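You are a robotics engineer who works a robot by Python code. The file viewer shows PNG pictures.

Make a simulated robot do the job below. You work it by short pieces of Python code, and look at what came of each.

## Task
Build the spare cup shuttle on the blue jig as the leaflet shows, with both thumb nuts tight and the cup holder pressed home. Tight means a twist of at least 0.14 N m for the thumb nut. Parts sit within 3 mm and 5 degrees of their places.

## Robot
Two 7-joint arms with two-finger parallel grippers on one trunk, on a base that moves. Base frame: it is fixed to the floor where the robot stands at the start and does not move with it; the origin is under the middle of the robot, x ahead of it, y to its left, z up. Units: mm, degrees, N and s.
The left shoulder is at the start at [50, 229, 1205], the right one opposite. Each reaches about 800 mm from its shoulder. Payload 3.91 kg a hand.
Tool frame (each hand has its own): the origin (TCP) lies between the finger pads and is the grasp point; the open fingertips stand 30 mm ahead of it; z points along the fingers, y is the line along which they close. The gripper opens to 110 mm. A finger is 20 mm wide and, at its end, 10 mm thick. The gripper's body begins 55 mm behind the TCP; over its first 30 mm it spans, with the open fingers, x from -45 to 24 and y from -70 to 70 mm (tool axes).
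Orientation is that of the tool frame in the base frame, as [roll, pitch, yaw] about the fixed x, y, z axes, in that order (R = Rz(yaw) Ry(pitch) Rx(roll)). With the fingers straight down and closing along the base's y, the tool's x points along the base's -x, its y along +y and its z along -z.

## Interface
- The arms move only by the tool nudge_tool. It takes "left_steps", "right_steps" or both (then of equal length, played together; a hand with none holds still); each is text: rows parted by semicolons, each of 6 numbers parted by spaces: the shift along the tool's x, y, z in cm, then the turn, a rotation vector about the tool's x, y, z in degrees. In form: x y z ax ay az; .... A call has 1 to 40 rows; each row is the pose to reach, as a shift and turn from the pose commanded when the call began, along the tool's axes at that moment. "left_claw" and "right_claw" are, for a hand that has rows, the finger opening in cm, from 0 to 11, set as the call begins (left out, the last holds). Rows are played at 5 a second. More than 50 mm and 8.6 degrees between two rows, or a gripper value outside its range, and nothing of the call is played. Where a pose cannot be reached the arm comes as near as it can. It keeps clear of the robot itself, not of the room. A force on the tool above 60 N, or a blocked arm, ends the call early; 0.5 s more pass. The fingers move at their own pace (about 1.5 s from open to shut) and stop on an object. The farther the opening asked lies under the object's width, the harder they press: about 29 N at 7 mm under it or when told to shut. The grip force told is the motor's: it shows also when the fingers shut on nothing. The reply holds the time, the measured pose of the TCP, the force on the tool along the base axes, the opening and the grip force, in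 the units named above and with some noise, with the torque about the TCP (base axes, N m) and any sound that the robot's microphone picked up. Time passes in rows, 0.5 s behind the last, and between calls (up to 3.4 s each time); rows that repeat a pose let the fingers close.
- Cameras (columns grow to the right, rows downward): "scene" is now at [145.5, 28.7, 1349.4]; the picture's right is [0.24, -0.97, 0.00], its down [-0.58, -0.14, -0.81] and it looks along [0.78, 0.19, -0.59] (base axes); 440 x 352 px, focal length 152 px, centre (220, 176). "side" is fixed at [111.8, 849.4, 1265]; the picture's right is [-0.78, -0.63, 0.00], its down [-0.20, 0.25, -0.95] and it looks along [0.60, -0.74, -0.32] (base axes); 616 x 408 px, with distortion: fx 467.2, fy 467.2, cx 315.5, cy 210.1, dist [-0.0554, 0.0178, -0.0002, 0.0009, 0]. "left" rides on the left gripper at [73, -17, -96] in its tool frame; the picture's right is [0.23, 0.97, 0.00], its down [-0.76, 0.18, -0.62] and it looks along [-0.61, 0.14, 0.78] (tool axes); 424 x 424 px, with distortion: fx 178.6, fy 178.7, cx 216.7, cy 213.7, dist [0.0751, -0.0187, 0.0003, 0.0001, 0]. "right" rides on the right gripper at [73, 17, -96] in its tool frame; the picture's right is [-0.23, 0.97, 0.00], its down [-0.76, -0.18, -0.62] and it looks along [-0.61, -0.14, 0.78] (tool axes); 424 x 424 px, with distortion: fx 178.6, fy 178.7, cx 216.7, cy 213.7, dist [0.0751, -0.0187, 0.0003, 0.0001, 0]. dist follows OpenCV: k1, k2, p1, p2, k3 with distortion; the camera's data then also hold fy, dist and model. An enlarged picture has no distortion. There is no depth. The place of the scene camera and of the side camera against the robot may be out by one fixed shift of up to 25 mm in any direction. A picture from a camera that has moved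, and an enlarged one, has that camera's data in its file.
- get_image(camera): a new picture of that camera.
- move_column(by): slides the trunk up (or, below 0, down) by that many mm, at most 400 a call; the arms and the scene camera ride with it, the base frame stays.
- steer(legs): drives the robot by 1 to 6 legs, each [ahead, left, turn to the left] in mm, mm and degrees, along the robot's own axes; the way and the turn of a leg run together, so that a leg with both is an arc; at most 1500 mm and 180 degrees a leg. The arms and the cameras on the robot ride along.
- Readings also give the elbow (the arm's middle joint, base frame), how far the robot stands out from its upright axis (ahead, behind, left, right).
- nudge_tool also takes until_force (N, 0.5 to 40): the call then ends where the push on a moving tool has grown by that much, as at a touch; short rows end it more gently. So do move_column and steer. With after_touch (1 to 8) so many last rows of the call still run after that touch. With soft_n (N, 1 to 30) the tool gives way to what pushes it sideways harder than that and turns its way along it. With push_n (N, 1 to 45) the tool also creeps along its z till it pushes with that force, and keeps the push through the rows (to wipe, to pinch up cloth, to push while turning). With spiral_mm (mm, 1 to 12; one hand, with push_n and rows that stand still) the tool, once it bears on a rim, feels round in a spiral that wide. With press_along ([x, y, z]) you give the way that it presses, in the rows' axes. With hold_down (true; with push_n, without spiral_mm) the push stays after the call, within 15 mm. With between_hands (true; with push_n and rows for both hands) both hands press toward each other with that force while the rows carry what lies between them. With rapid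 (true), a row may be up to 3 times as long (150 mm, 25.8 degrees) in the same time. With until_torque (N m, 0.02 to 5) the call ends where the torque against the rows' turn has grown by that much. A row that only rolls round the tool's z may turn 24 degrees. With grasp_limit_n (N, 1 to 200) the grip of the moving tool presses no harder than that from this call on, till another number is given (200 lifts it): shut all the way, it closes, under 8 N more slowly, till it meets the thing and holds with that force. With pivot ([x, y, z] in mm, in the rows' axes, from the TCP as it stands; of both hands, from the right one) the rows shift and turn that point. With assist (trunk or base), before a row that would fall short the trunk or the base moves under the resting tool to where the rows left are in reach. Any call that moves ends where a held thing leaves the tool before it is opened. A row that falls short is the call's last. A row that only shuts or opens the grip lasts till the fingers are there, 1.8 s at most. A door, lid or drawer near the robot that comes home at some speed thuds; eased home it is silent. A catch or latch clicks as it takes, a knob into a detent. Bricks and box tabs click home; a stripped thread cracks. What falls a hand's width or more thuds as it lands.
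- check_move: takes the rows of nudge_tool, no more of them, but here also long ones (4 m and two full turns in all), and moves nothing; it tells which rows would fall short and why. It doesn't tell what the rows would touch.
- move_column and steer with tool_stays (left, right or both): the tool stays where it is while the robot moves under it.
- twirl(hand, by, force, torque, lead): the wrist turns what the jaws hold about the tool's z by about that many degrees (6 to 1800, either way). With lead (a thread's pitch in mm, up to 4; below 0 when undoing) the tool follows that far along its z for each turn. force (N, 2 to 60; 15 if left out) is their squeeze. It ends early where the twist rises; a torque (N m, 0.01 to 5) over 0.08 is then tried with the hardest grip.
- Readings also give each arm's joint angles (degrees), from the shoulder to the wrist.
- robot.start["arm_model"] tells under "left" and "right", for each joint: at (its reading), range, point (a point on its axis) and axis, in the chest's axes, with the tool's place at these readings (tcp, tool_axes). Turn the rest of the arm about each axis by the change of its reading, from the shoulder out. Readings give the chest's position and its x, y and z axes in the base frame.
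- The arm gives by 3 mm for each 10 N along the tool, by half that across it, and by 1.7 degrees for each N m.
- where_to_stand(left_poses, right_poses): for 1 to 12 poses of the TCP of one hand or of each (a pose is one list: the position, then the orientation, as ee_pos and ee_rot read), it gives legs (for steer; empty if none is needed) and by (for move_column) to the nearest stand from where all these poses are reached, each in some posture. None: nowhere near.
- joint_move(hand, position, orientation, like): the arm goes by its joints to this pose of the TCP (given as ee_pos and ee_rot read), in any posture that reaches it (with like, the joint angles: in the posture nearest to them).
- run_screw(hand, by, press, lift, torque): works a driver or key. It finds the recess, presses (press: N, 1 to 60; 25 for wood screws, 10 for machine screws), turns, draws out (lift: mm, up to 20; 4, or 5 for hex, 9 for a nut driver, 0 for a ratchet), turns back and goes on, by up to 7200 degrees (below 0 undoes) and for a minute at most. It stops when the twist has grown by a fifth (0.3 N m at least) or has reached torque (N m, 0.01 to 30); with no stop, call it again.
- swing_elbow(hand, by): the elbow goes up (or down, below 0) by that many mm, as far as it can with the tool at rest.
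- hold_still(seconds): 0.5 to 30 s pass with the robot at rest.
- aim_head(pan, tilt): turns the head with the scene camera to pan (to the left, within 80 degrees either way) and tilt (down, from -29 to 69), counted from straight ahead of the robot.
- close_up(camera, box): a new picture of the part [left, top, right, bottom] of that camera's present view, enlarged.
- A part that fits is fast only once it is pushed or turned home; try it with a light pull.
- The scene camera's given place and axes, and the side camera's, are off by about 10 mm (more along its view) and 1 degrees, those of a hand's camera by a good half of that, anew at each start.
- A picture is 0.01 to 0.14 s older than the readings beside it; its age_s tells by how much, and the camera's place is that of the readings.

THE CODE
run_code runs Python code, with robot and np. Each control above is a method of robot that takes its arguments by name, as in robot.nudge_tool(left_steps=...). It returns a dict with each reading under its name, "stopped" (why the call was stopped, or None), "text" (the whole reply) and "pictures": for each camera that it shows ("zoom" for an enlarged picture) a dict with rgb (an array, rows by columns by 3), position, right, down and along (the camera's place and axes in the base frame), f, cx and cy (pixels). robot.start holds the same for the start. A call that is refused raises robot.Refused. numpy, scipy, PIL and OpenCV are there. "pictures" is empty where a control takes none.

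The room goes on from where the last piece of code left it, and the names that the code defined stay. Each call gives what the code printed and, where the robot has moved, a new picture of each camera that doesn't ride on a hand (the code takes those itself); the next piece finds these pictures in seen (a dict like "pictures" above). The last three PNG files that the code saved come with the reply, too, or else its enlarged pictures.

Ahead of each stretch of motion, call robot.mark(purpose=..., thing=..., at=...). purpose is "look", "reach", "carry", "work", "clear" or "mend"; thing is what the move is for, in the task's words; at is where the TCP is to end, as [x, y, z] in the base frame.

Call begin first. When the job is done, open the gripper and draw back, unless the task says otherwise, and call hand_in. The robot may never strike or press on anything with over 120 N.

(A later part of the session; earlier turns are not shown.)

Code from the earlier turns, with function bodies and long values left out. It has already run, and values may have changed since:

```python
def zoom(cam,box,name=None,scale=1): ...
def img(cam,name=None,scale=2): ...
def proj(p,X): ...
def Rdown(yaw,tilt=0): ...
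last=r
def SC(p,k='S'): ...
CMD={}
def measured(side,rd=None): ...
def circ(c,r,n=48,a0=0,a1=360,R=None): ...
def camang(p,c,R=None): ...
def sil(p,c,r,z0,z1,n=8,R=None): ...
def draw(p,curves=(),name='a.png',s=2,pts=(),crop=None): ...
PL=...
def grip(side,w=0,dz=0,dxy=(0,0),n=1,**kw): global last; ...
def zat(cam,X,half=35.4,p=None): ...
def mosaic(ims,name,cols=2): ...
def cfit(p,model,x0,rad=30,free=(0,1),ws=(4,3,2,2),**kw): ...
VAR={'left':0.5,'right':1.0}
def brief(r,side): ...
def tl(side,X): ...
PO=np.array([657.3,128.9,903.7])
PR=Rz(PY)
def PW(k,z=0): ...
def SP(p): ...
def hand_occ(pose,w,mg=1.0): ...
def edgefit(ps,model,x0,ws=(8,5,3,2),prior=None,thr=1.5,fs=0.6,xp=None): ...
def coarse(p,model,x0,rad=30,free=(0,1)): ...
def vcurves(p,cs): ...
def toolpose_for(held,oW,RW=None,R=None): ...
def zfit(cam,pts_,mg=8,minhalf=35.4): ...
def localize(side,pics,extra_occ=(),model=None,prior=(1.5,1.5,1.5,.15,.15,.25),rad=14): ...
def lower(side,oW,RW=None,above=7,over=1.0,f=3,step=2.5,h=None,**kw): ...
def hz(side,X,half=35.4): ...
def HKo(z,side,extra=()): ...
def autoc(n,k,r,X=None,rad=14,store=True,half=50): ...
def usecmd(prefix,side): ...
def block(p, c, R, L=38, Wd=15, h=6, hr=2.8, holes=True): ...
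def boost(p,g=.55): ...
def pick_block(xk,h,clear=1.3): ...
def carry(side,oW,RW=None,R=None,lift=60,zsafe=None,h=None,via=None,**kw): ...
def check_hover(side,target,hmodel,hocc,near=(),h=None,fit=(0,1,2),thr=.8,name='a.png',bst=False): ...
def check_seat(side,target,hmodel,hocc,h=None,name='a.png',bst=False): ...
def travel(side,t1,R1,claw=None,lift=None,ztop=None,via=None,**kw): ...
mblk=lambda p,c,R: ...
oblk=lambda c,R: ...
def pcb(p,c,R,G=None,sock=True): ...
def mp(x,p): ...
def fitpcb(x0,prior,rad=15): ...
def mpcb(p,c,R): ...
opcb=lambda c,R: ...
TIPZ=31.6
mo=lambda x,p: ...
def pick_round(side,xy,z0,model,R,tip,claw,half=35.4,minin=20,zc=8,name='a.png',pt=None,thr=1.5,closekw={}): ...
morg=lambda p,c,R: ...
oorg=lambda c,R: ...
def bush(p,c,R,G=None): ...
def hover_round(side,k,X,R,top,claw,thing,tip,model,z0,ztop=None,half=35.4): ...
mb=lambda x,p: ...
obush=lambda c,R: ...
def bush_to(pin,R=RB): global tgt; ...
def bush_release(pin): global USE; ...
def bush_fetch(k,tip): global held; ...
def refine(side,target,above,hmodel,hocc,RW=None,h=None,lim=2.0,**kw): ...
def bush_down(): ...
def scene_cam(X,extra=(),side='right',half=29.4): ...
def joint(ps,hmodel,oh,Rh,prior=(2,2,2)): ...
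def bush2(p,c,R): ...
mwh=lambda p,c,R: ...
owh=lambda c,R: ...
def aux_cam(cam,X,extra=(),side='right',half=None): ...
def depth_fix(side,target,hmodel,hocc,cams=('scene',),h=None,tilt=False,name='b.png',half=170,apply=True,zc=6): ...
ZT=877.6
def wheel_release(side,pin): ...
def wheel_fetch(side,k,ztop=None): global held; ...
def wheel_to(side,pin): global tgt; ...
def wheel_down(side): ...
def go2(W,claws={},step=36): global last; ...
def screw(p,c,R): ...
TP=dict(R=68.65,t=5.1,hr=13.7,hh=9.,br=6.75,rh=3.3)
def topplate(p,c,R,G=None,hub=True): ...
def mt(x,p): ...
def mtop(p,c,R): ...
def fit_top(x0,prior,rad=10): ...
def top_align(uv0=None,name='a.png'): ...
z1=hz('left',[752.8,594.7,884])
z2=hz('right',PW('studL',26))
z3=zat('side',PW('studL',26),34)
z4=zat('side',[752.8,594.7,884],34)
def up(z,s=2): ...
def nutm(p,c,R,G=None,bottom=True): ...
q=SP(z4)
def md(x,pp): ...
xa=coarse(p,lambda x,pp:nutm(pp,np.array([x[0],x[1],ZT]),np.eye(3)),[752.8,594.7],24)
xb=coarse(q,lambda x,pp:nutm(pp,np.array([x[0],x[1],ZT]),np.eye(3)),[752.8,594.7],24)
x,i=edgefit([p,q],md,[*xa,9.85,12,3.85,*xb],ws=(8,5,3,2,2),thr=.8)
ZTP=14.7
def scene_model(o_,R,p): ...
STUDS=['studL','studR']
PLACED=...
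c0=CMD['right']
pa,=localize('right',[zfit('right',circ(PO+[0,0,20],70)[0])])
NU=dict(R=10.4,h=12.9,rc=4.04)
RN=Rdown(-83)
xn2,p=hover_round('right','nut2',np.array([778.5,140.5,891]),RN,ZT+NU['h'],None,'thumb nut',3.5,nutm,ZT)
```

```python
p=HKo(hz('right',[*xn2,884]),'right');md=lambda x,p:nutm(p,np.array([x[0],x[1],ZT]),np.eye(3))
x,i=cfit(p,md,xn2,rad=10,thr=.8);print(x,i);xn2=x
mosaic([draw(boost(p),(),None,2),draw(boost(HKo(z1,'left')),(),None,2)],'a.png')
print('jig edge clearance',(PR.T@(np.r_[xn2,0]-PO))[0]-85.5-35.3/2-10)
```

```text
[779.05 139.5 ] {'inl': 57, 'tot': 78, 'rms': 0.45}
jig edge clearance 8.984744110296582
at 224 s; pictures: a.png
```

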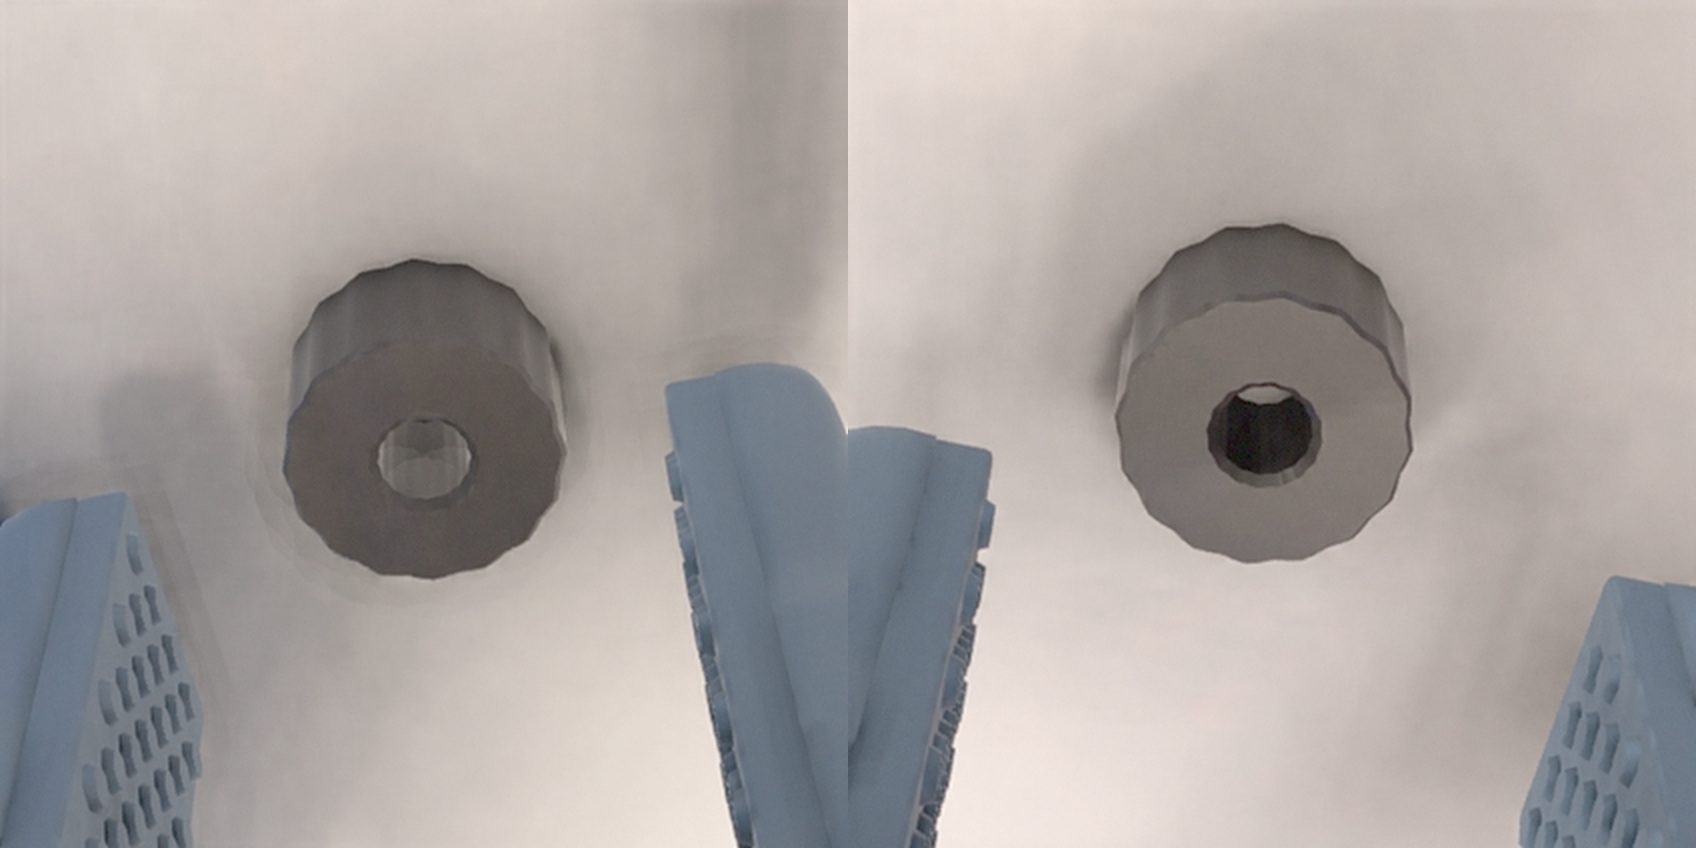

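```python
held=pick_round('right',xn2,ZT,nutm,RN,3.5,None,thr=.8,zc=6)
print(held)
```

```text
t 225.2  | ee_pos=[776.9, 139.4, 912.3] ee_rot=[179.9, 0.3, 97.1] ft_force=[-0.1, -1.1, 0.8] wrist_torque=[0.01, -0.01, 0.0] width=35.3 gripper_force=0.1 joint angles=[79.1, 20.7, -92.8, 76.2, -98.5, 81.3, -33.7]
   reading-cmd [-0.8 -0.3 -0.5]
[779.34 139.42] {'inl': 48, 'tot': 78, 'rms': 0.51} [ 0.    0.63 34.9 ]
t 226.2  | ee_pos=[778.8, 139.3, 913.2] ee_rot=[179.9, 0.3, 97.1] ft_force=[-0.2, -0.6, 0.2] wrist_torque=[0.03, -0.03, -0.04] width=19.6 gripper_force=29.2 joint angles=[79.1, 20.6, -92.8, 75.8, -98.5, 81.3, -33.9]
[779.2  139.03] {'inl': 37, 'tot': 50, 'rms': 0.48} [-0.36 -0.19 34.9 ]
{'o': array([-0.36, -0.19, 34.9 ]), 'R': array([[-0.12,  0.99, -0.  ],
       [ 0.99,  0.12,  0.  ],
       [ 0.  , -0.  , -1.  ]])}
at 226 s; pictures: scene, side, a.png
```

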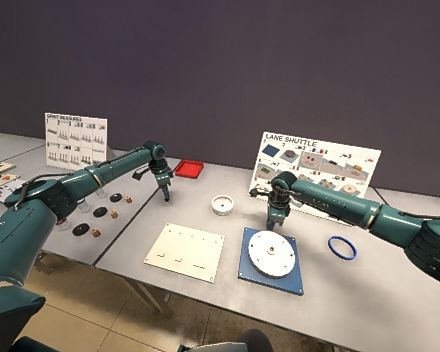

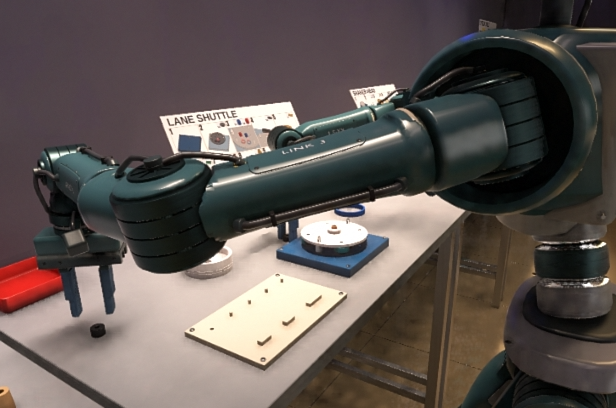

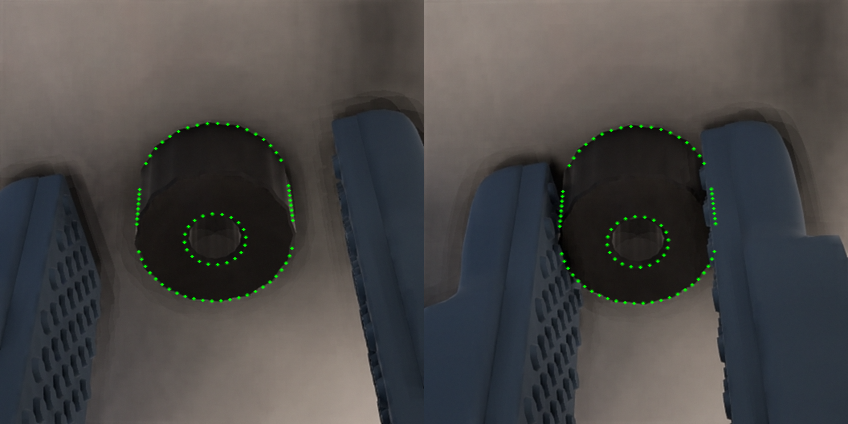

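```python
tgt=PW('studR',31)
robot.mark(purpose='carry',thing='thumb nut',at=toolpose_for(held,tgt,R=RN)[0].round().tolist())
carry('right',tgt+[0,0,7],R=RN,hold=2)
nocc=lambda o,R:[('c',o,R,10.6,13)]
pa,pb=check_hover('right',tgt,nutm,nocc,fit=(0,1))
depth_fix('right',tgt,nutm,nocc,('scene','side'),apply=False)
```

```text
t 228.4  | ee_pos=[663.0, 69.7, 976.7] ee_rot=[179.8, 0.2, 97.1] ft_force=[0.2, 0.1, -0.4] wrist_torque=[0.01, 0.04, 0.01] width=19.6 gripper_force=28.7 joint angles=[83.1, 41.8, -91.0, 114.6, -97.2, 87.1, -17.0]
   reading-cmd [-1.3 -0.4  0.4]
localize: shift [-0.58  0.61 -1.68] rot [-0.07 -0.06  0.03] {'inl': 161, 'tot': 166, 'rms': 0.28}
held refit [-0.03 -0.03  0.  ] {'inl': 41, 'tot': 50, 'rms': 0.47}
held rel target [-1.24  0.41  5.57] rot [-0.03 -0.12 -6.94]
scene [ 0.67  0.63  1.16  0.02 -0.01  0.06] {'inl': 194, 'tot': 197, 'rms': 0.22}
side [ 0.81 -0.47  0.01  0.03 -0.02 -0.06] {'inl': 204, 'tot': 222, 'rms': 0.28}
depth fix [-0.26 -0.01 -0.    0.    0.  ] {'inl': 90, 'tot': 116, 'rms': 0.36}
held rel target [-1.2   0.55  5.79] axis [-0.  0.  1.]
at 228 s; pictures: scene, side, a.png, b.png
```

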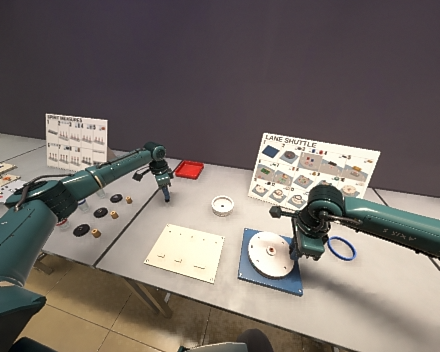

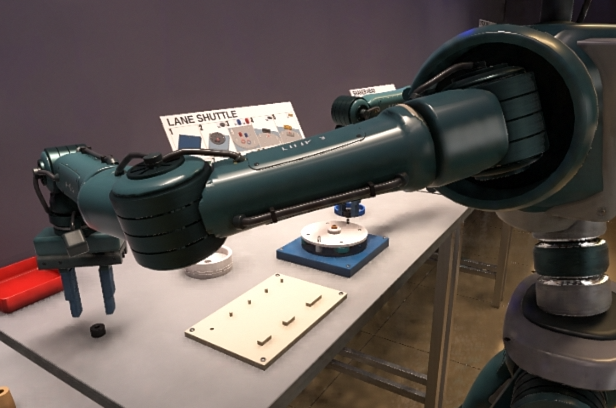

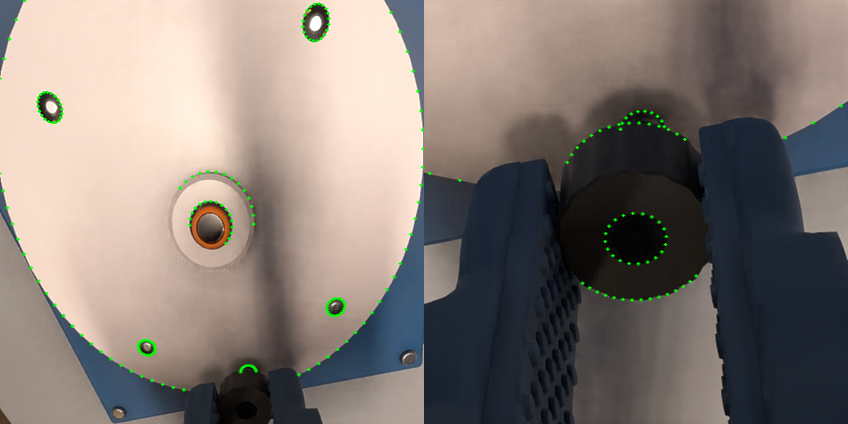

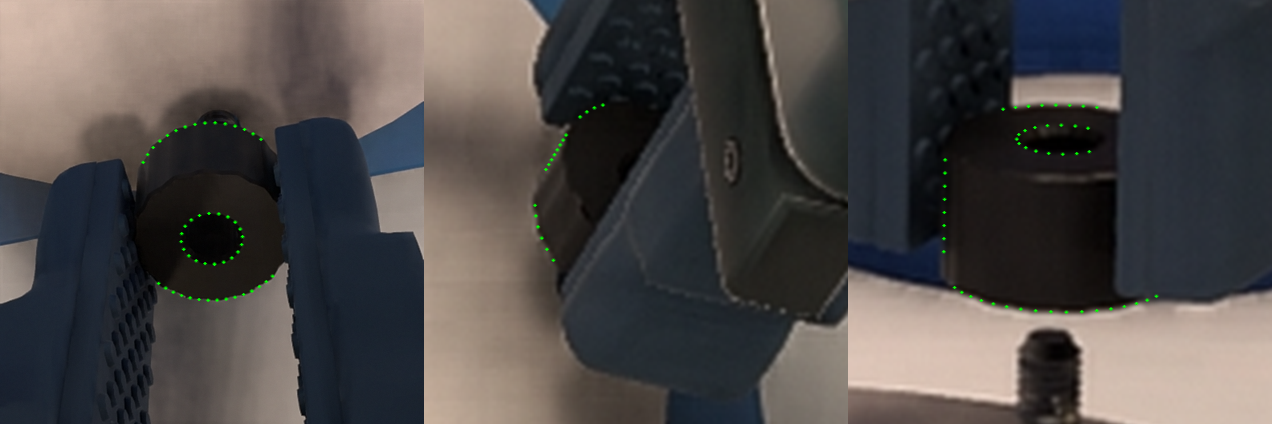

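```python
r=lower('right',tgt,above=3,over=4.5,f=4,step=2)
oh,Rh=check_seat('right',tgt,nutm,nocc)
depth_fix('right',tgt,nutm,nocc,('scene','side'),apply=False)
```

```text
t 230.6 STOP: stopped in row 8 (right hand): the force on the tool changed by as much as was asked; the commanded pose now lies on the row's line, as far along as the tool got | ee_pos=[665.2, 70.2, 968.2] ee_rot=[179.8, 0.2, 97.1] ft_force=[-0.8, 0.9, 0.5] wrist_torque=[-0.01, 0.08, 0.01] width=19.6 gripper_force=28.9 joint angles=[82.3, 41.7, -91.4, 114.0, -98.0, 86.4, -17.4]
localize: shift [ 0.61  0.22 -0.67] rot [-0.01  0.04  0.04] {'inl': 155, 'tot': 155, 'rms': 0.27}
held rel target [ 0.72 -0.01 -1.8 ] rot [-0.04 -0.08 -6.89]
scene [0.72 0.64 1.19 0.03 0.   0.07] {'inl': 192, 'tot': 196, 'rms': 0.22}
side [ 0.73 -0.39  0.06  0.02 -0.02 -0.09] {'inl': 194, 'tot': 214, 'rms': 0.25}
depth fix [-0.37 -0.01  0.    0.   -0.  ] {'inl': 87, 'tot': 116, 'rms': 0.38}
held rel target [ 0.77  0.19 -1.49] axis [-0.  0.  1.]
at 231 s; pictures: scene, side, a.png, b.png
```

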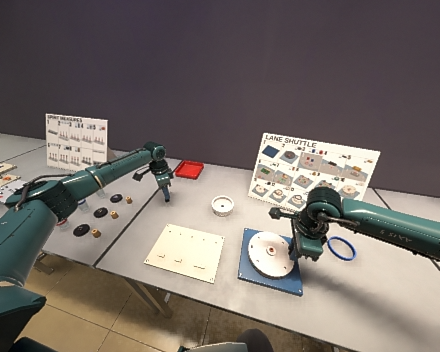

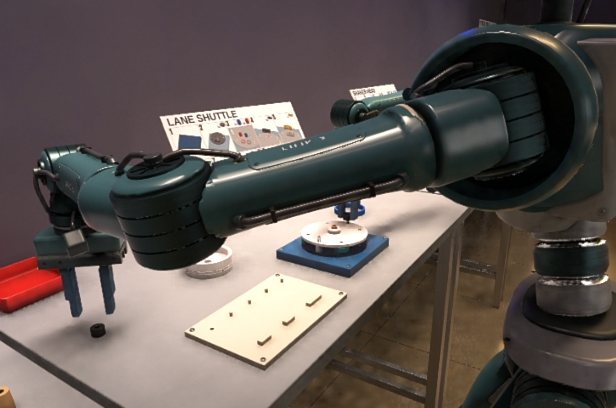

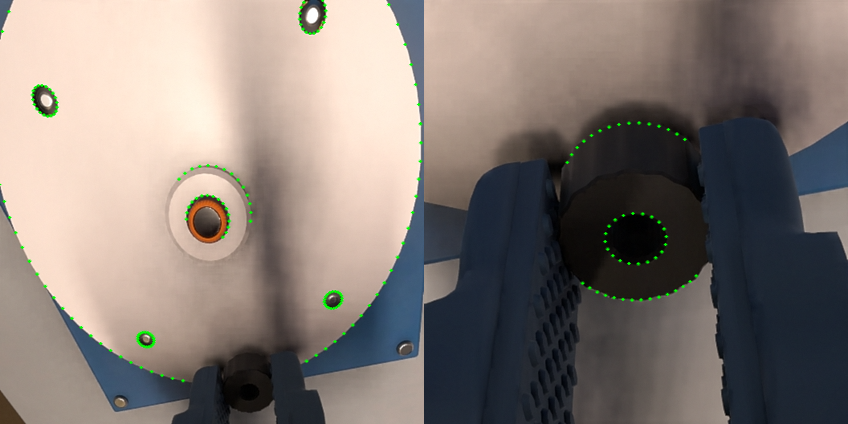

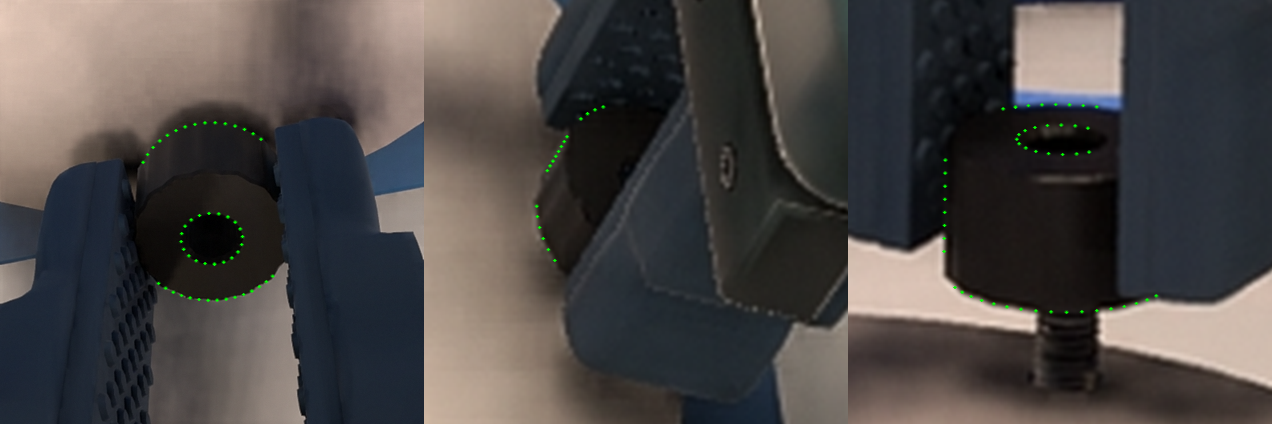

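```python
print([l for l in last['text'].split('\n') if 'allow' in l])
robot.mark(purpose='work',thing='thumb nut',at=(CMD['right'][0]-[0,0,9]).round().tolist())
def roll(side,ang,step=21,dz=0,**kw):
    global last
    n=int(np.ceil(abs(ang)/step));txt=';'.join('0 0 %.4f 0 0 %.2f'%(dz*(k+1)/n/10,ang*(k+1)/n) for k in range(n))
    c=robot.check_move(**{side+'_steps':txt});assert 'every row is in reach' in c['text'],c['text']
    r=robot.nudge_tool(**{side+'_steps':txt},**kw);last=r;brief(r,side);CMD[side]=measured(side);VAR[side]=.6;return r
r=roll('right',168,push_n=4,until_torque=0.12)
print([l for l in last['text'].split('\n') if 'allow' in l])
oh,Rh=check_seat('right',tgt,nutm,nocc)
zat('side',tgt,34);zz=zat('side',tgt,34);draw(zz,(),'b.png',2,crop=(316,108,916,708));
```

```text
["right joints allow a turn about the tool's z of: [190.0, -150.0]"]
t 232.8  | ee_pos=[663.9, 70.7, 962.8] ee_rot=[180.0, 0.1, -71.1] ft_force=[-5.1, 1.4, 2.6] wrist_torque=[-0.03, 0.0, 0.02] width=19.6 gripper_force=29.2 joint angles=[71.8, 41.0, -80.1, 113.7, -103.4, 93.3, 149.3]
["right joints allow a turn about the tool's z of: [20.0, -320.0]"]
localize: shift [ 0.42 -1.07 -1.16] rot [ 0.01  0.04 -0.31] {'inl': 103, 'tot': 105, 'rms': 0.27}
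held rel target [ 0.05  0.15 -7.86] rot [  -0.02    0.02 -175.35]
at 233 s; pictures: scene, side, a.png, b.png
```

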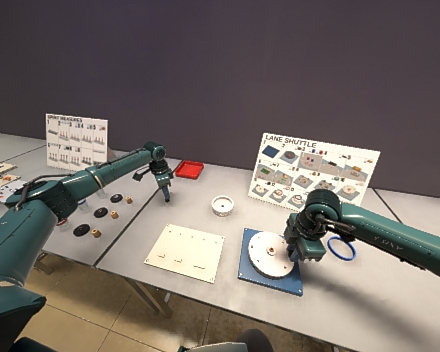

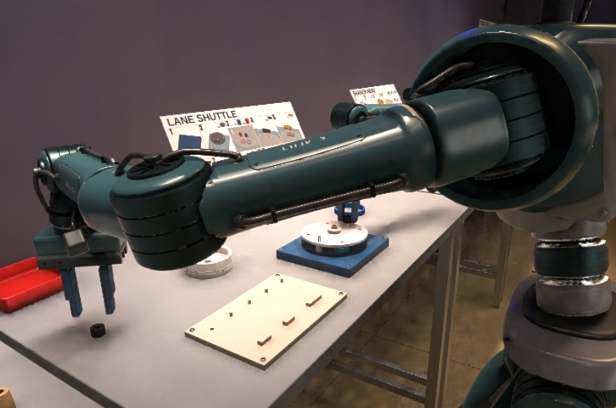

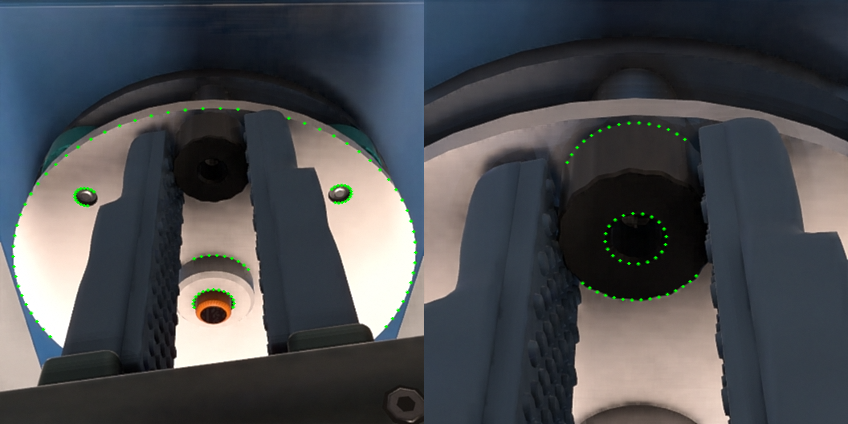

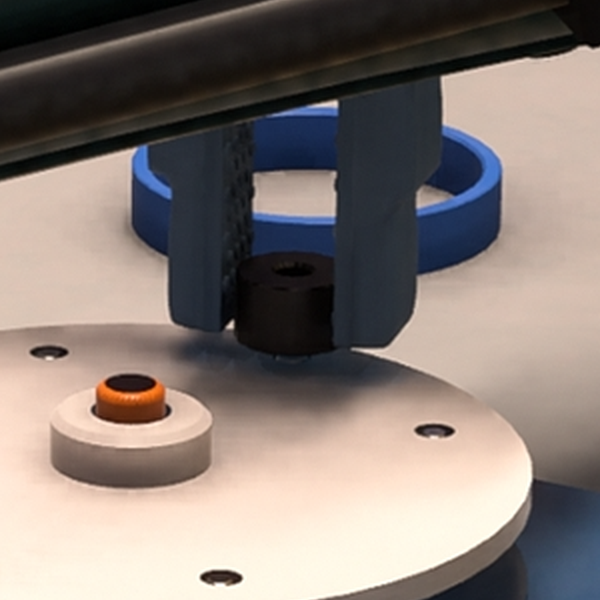

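```python
r=robot.twirl(hand='right',by=1800,force=15,torque=0.2,lead=1);last=r;print(r['text']);CMD['right']=measured('right');VAR['right']=.6
zz=zat('side',tgt,34);draw(zz,(),'b.png',2,crop=(316,108,916,708))
draw(hz('right',tgt),(),'a.png',2);
```

```text
time: 294.7
left_ee_pos: [753.8, 594.7, 944.3]
left_ee_rot: [179.7, -0.1, 140.0]
left_ft_force: [0.5, 0.3, -0.2]
left_mean force: [-0.01, -0.07, -0.07]
left_wrist_torque: [0.01, 0.0, -0.01]
left_width: 36.6
left_gripper_force: 0.0
left_joint angles: [71.4, 47.5, -72.6, 67.7, 76.9, -88.5, -28.7]
left_elbow: [456.6, 632.7, 1146.7]
right_ee_pos: [665.5, 69.3, 958.3]
right_ee_rot: [179.9, -0.6, -71.8]
right_ft_force: [0.8, -0.8, 0.4]
right_mean force: [-0.05, -0.27, -0.01]
right_wrist_torque: [-0.06, -0.02, 0.03]
right_width: 31.9
right_gripper_force: 0.2
right_joint angles: [53.4, 35.5, -58.8, 113.6, -114.8, 108.3, 144.8]
right_elbow: [562.2, -197.7, 1067.7]
trunk travel left (down, up): [-434.0, 69.0]
robot x, y, heading: [248.2, 159.1, 7.1]
stands out: [612.0, 295.0, 510.0, 465.0]
chest position: [249.7, 158.8, 1214.5]
chest axes: [[0.9923, 0.1241, 0.0], [-0.1241, 0.9923, 0.0], [0.0, 0.0, 1.0]]
head pan, tilt: [13.9, 36.3]
fingers rolled: 1080.0
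strokes: 7
at 295 s; pictures: scene, side, b.png, a.png
```

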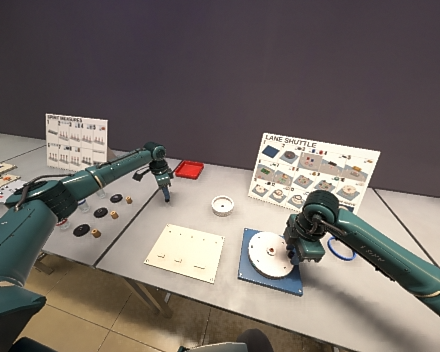

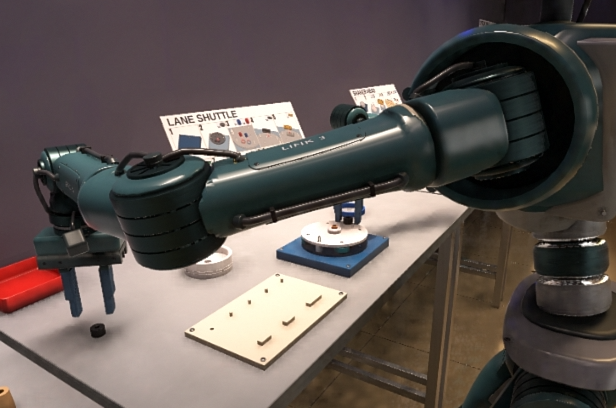

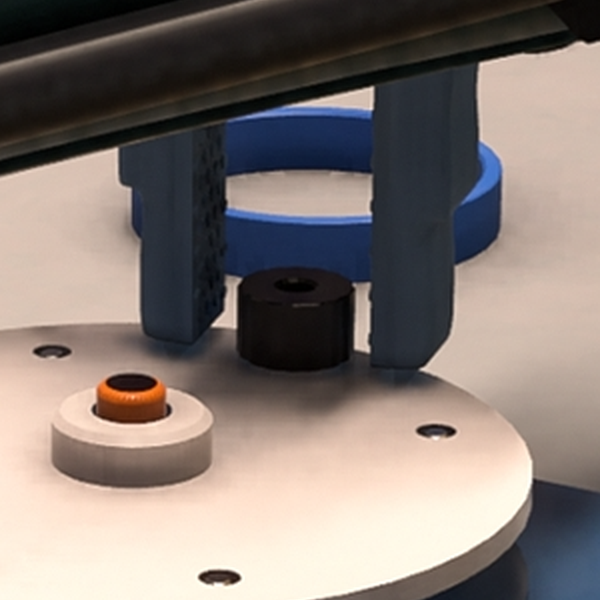

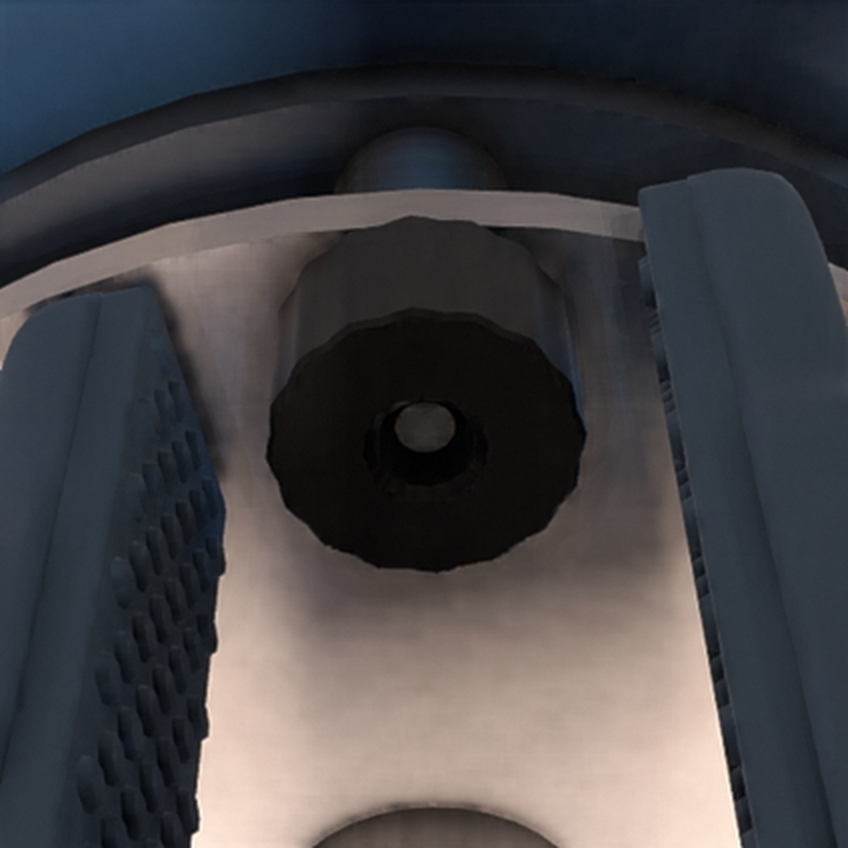

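```python
print({k:v for k,v in r.items() if not k.startswith(('left','right')) and k not in('text','pictures')})
def nut_height(side,key,cams=('side',),name='b.png'):
    c=PW(key,20);ex=[('c',c,PR,10.6,14)]
    za=zfit(side,circ(PO+[0,0,20],70)[0]);zb=hz(side,c+[0,0,6]);pa,pb=localize(side,[za,zb],ex,rad=20);pb['occ']=hand_occ(CMD[side],last[side+'_width'],.3)
    out=[];ims=[]
    for q in [pb]+[aux_cam(cm,c+[0,0,6],ex,side) for cm in cams]:
        q['occ']=hand_occ(CMD[side],last[side+'_width'],.3)
        md=lambda x,p:nutm(p,c+[x[0],x[1],x[2]],np.eye(3))
        x,i=edgefit(q,md,[0,0,0],ws=(8,5,3,2),prior=[.3,.3,3],thr=.8);print('nut bottom above base plate',(20+x[2]).round(2),x[:2].round(2),i)
        s=1 if q is pb else 3;u,v=proj(q,c+[0,0,6])[0]*s
        ims.append(draw(boost(q),vcurves(q,md(x,q)),None,s,crop=None if q is pb else (int(u-212),int(v-212),int(u+212),int(v+212))))
    print('tips above base plate',(CMD[side][0][2]-TIPZ-PO[2]).round(1),'stud in tool',tl(side,c).round(2))
    mosaic(ims,name,3)
nut_height('right','studR')
```

```text
{'stopped': None, 'time': 294.7, 'trunk travel left (down, up)': [-434.0, 69.0], 'robot x, y, heading': [248.2, 159.1, 7.1], 'stands out': [612.0, 295.0, 510.0, 465.0], 'chest position': [249.7, 158.8, 1214.5], 'chest axes': [[0.9923, 0.1241, 0.0], [-0.1241, 0.9923, 0.0], [0.0, 0.0, 1.0]], 'head pan, tilt': [13.9, 36.3], 'fingers rolled': 1080.0, 'strokes': 7}
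localize: shift [ 0.14 -0.41 -0.38] rot [0.03 0.03 0.  ] {'inl': 70, 'tot': 73, 'rms': 0.22}
side [ 0.78 -0.87  0.08  0.   -0.01 -0.1 ] {'inl': 180, 'tot': 189, 'rms': 0.26}
nut bottom above base plate 20.38 [ 0.02 -0.05] {'inl': 53, 'tot': 78, 'rms': 0.47}
nut bottom above base plate 20.62 [-0.09 -0.06] {'inl': 75, 'tot': 78, 'rms': 0.3}
tips above base plate 22.9 stud in tool [-1.64 -0.08 34.47]
at 295 s; pictures: b.png
```

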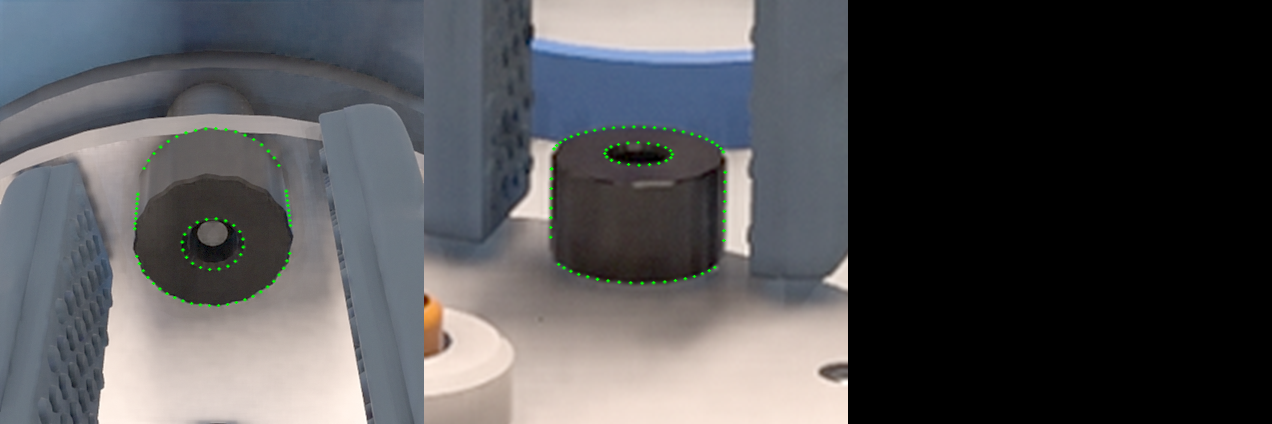

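```python
r=robot.twirl(hand='right',by=720,force=15,torque=0.2,lead=1);last=r
print('\n'.join(l for l in r['text'].split('\n') if not l.startswith(('left','chest','stands','trunk','head','robot'))));CMD['right']=measured('right');VAR['right']=.6
nut_height('right','studR')
```

```text
time: 331.4
right_ee_pos: [665.0, 69.4, 956.8]
right_ee_rot: [-180.0, 0.5, 56.5]
right_ft_force: [0.4, 0.6, 0.6]
right_mean force: [-0.09, 0.17, -0.12]
right_wrist_torque: [-0.02, 0.01, -0.03]
right_width: 31.5
right_gripper_force: 0.1
right_joint angles: [63.9, 39.5, -71.7, 113.4, -107.8, 99.1, 20.1]
right_elbow: [576.1, -212.4, 1106.9]
fingers rolled: 269.0
strokes: 5
stopped: the twist at the wrist rose to the torque asked for
localize: shift [ 0.38  0.87 -0.54] rot [-0.06 -0.01 -0.46] {'inl': 169, 'tot': 175, 'rms': 0.28}
side [ 0.83 -0.84 -0.03  0.01 -0.01  0.24] {'inl': 183, 'tot': 193, 'rms': 0.26}
nut bottom above base plate 19.97 [0.03 0.09] {'inl': 57, 'tot': 78, 'rms': 0.43}
nut bottom above base plate 19.91 [-0.05 -0.04] {'inl': 14, 'tot': 22, 'rms': 0.3}
tips above base plate 21.4 stud in tool [-0.01 -0.18 33.04]
at 331 s; pictures: scene, side, b.png
```

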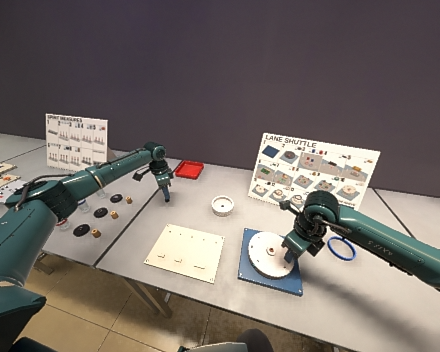

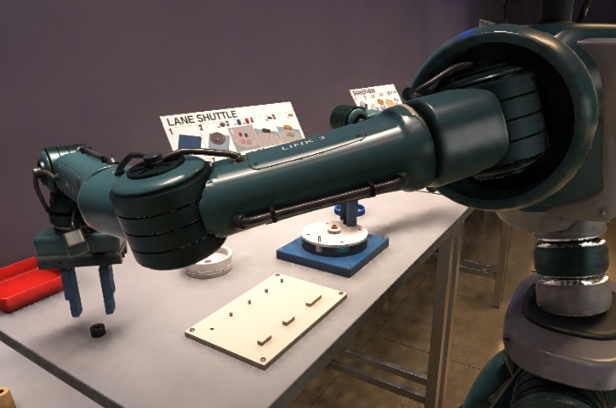

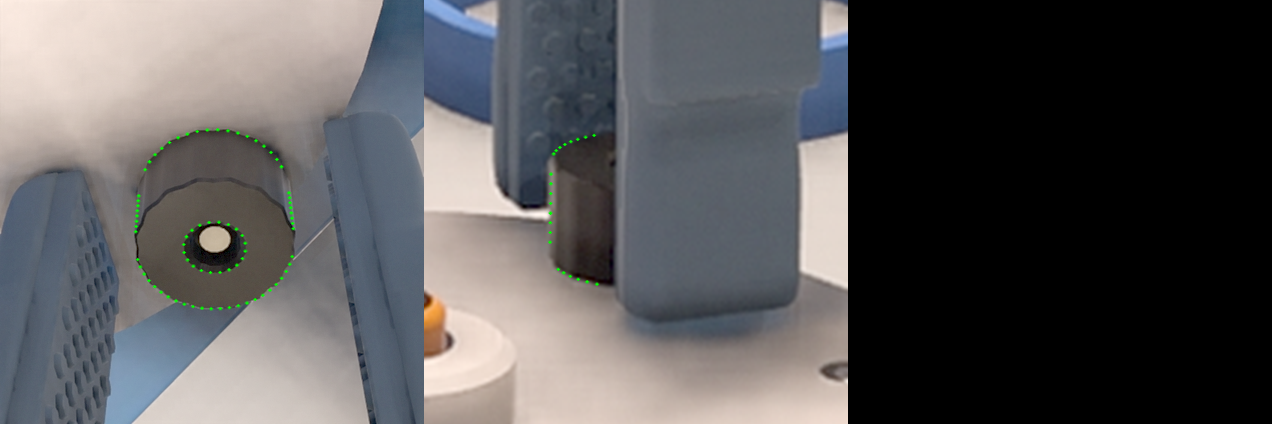

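```python
za=zat('scene',[809,339,895],29.4);zb=zat('side',[809,339,895],34)
mosaic([draw(za,(),None,2),draw(zb,(),None,2)],'a.png')
zc=zoom('scene',[262,172,335.5,230.8]);draw(zc,(),'b.png',3)
import os;print([f for f in os.listdir('.') if f.endswith('png')])
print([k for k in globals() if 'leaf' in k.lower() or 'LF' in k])
```

```text
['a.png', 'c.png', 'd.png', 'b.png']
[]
at 331 s; pictures: b.png
```

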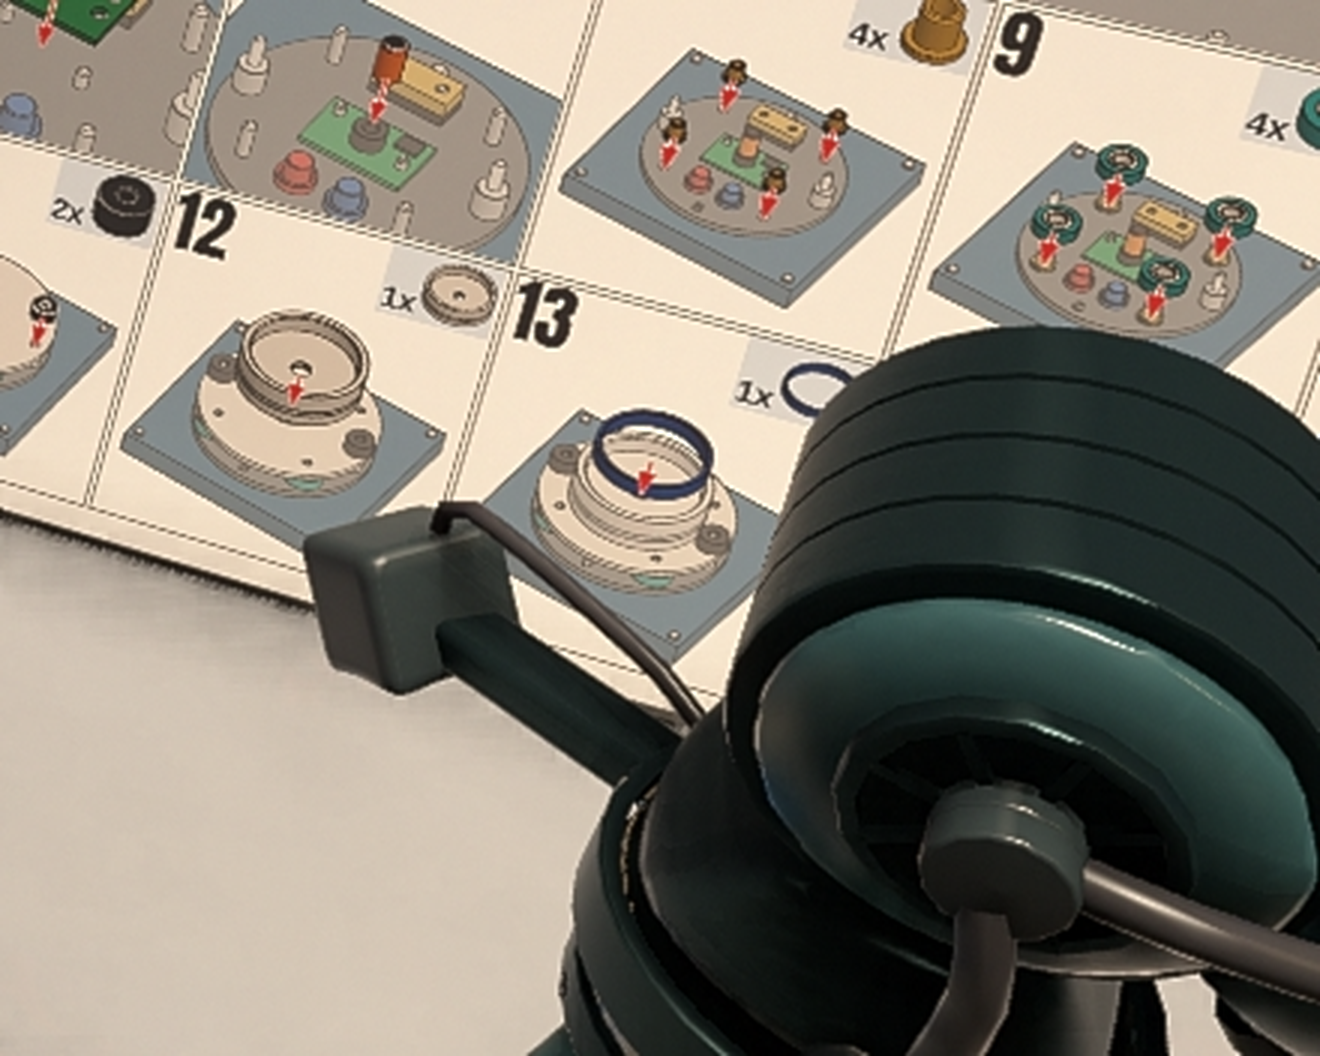

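View /workdir/runs/start0/a.png

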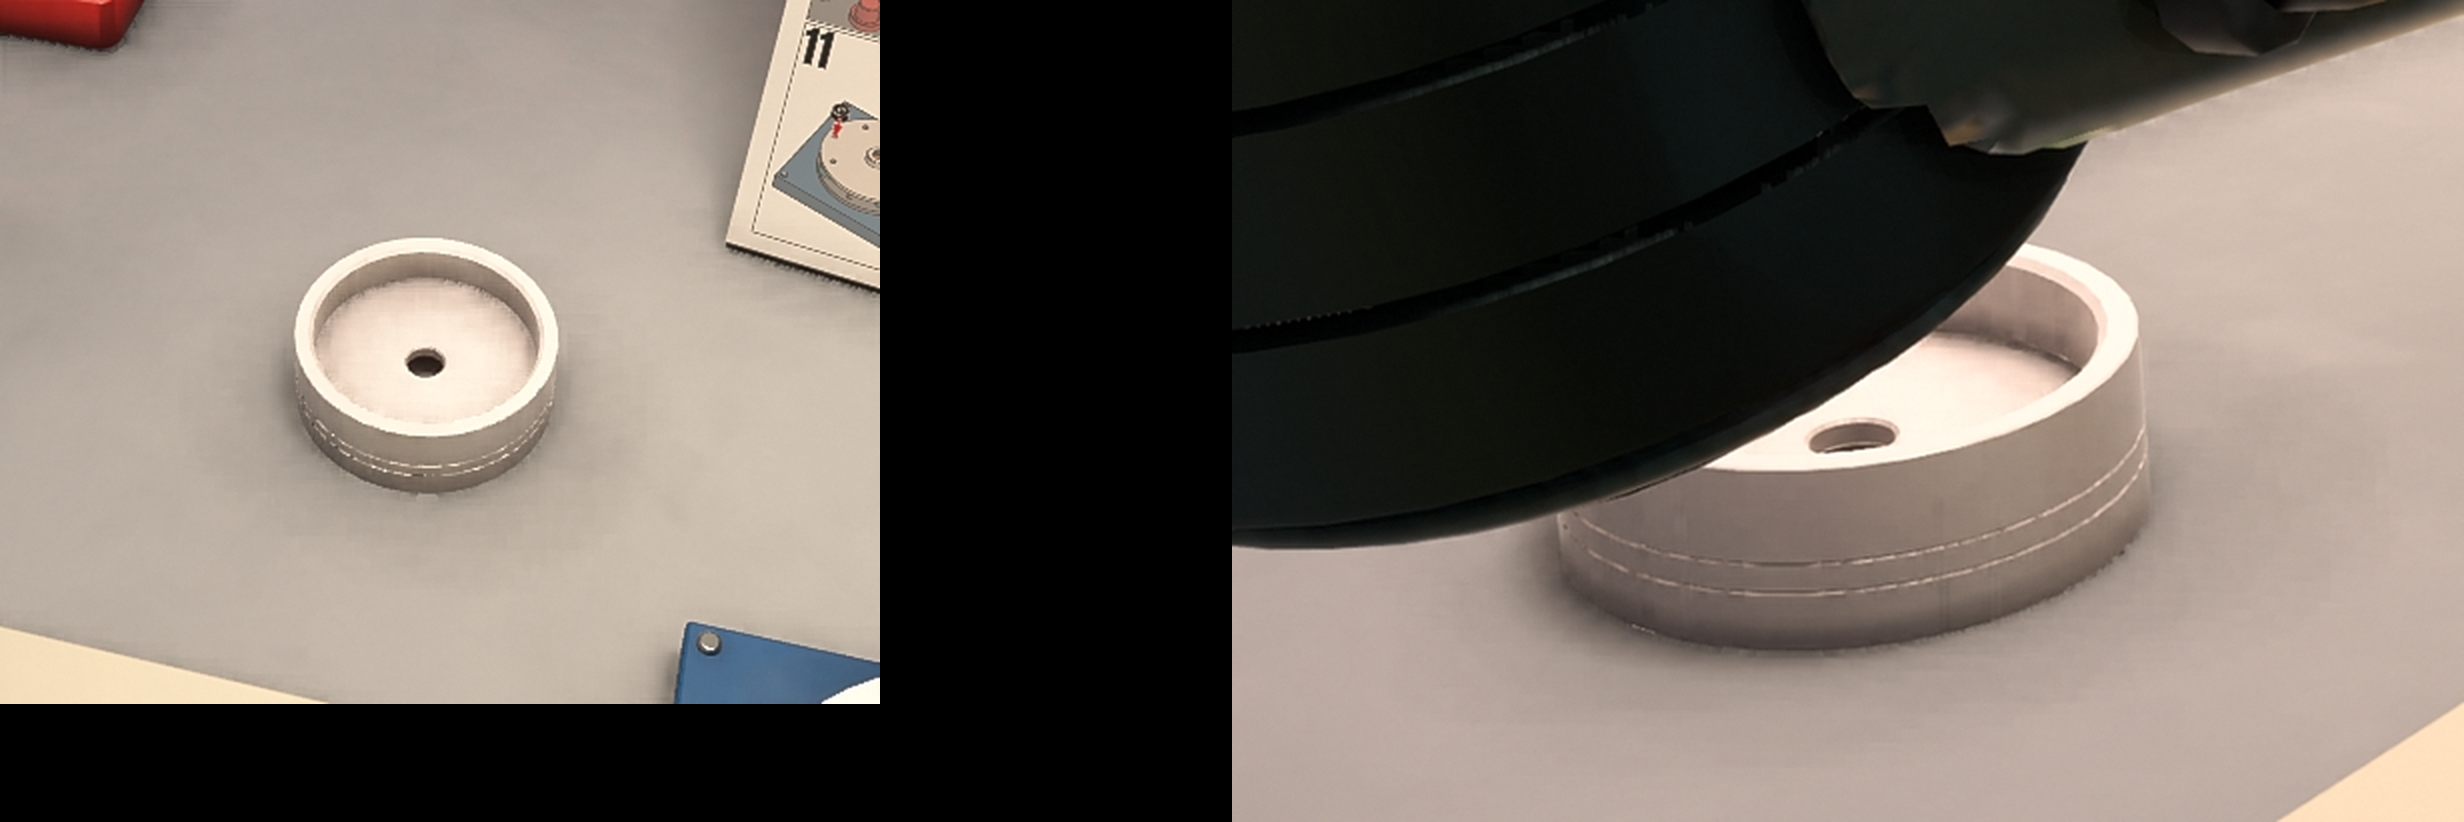

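```python
CU=dict(R=40,h=26.5,ri=35,fz=13,rh=6.5)
def cupm(p,c,R,G=None,bottom=True):
    G=G or CU;a=camang(p,c,R);up=R[:,2]
    cs=sil(p,c,G['R'],1,G['h']-1,8,R)+[circ(c+up*(G['h']-.2),G['R']-.15,36,a+100,a+260,R),circ(c+up*G['fz'],G['rh'],20,R=R)]
    if bottom: cs.append(circ(c+up*.3,G['R']-.1,30,a-60,a+60,R))
    return cs
RI=dict(R=34.5,h=12,ri=31.5)
def ringm(p,c,R,G=None):
    G=G or RI;a=camang(p,c,R);up=R[:,2]
    return sil(p,c,G['R'],1,G['h']-1,6,R)+[circ(c+up*(G['h']-.1),G['R']-.1,36,a+100,a+260,R),circ(c+up*.2,G['R']-.1,30,a-65,a+65,R),circ(c+up*(G['h']-.1),G['ri'],24,a-50,a+50,R),circ(c+up*.2,G['ri'],24,a+130,a+230,R)]
zr=zat('scene',[781,-97,884],29.4);p=SC(zr,'C');p['occ']=[]
x=coarse(p,lambda x,p:ringm(p,np.r_[x[:2],ZT],np.eye(3)),[781,-97],40)
md=lambda x,p:ringm(p,np.r_[x[:2],ZT],np.eye(3),dict(R=x[2],h=x[3],ri=x[4]))
xr,i=edgefit(p,md,[*x,34.5,12,31.5],ws=(8,5,3,2,2));print(xr,i);ims=[draw(p,md(xr,p),None,2)]
p=SC(za,'C');p['occ']=[]
x=coarse(p,lambda x,p:cupm(p,np.r_[x[:2],ZT],np.eye(3)),[809,339],40)
md=lambda x,p:cupm(p,np.r_[x[:2],ZT],np.eye(3),dict(R=x[2],h=x[3],fz=x[4],rh=x[5]))
xc,i=edgefit(p,md,[*x,40,26.5,13,6.5],ws=(8,5,3,2,2));print(xc,i);ims.append(draw(p,md(xc,p),None,2));mosaic(ims,'a.png')
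```

```text
[ 780.88 -102.61   37.31    2.7    27.59] {'inl': 76, 'tot': 126, 'rms': 0.36}
[804.5  343.05  40.65  30.87  14.98   6.74] {'inl': 85, 'tot': 102, 'rms': 0.29}
at 331 s; pictures: a.png
```

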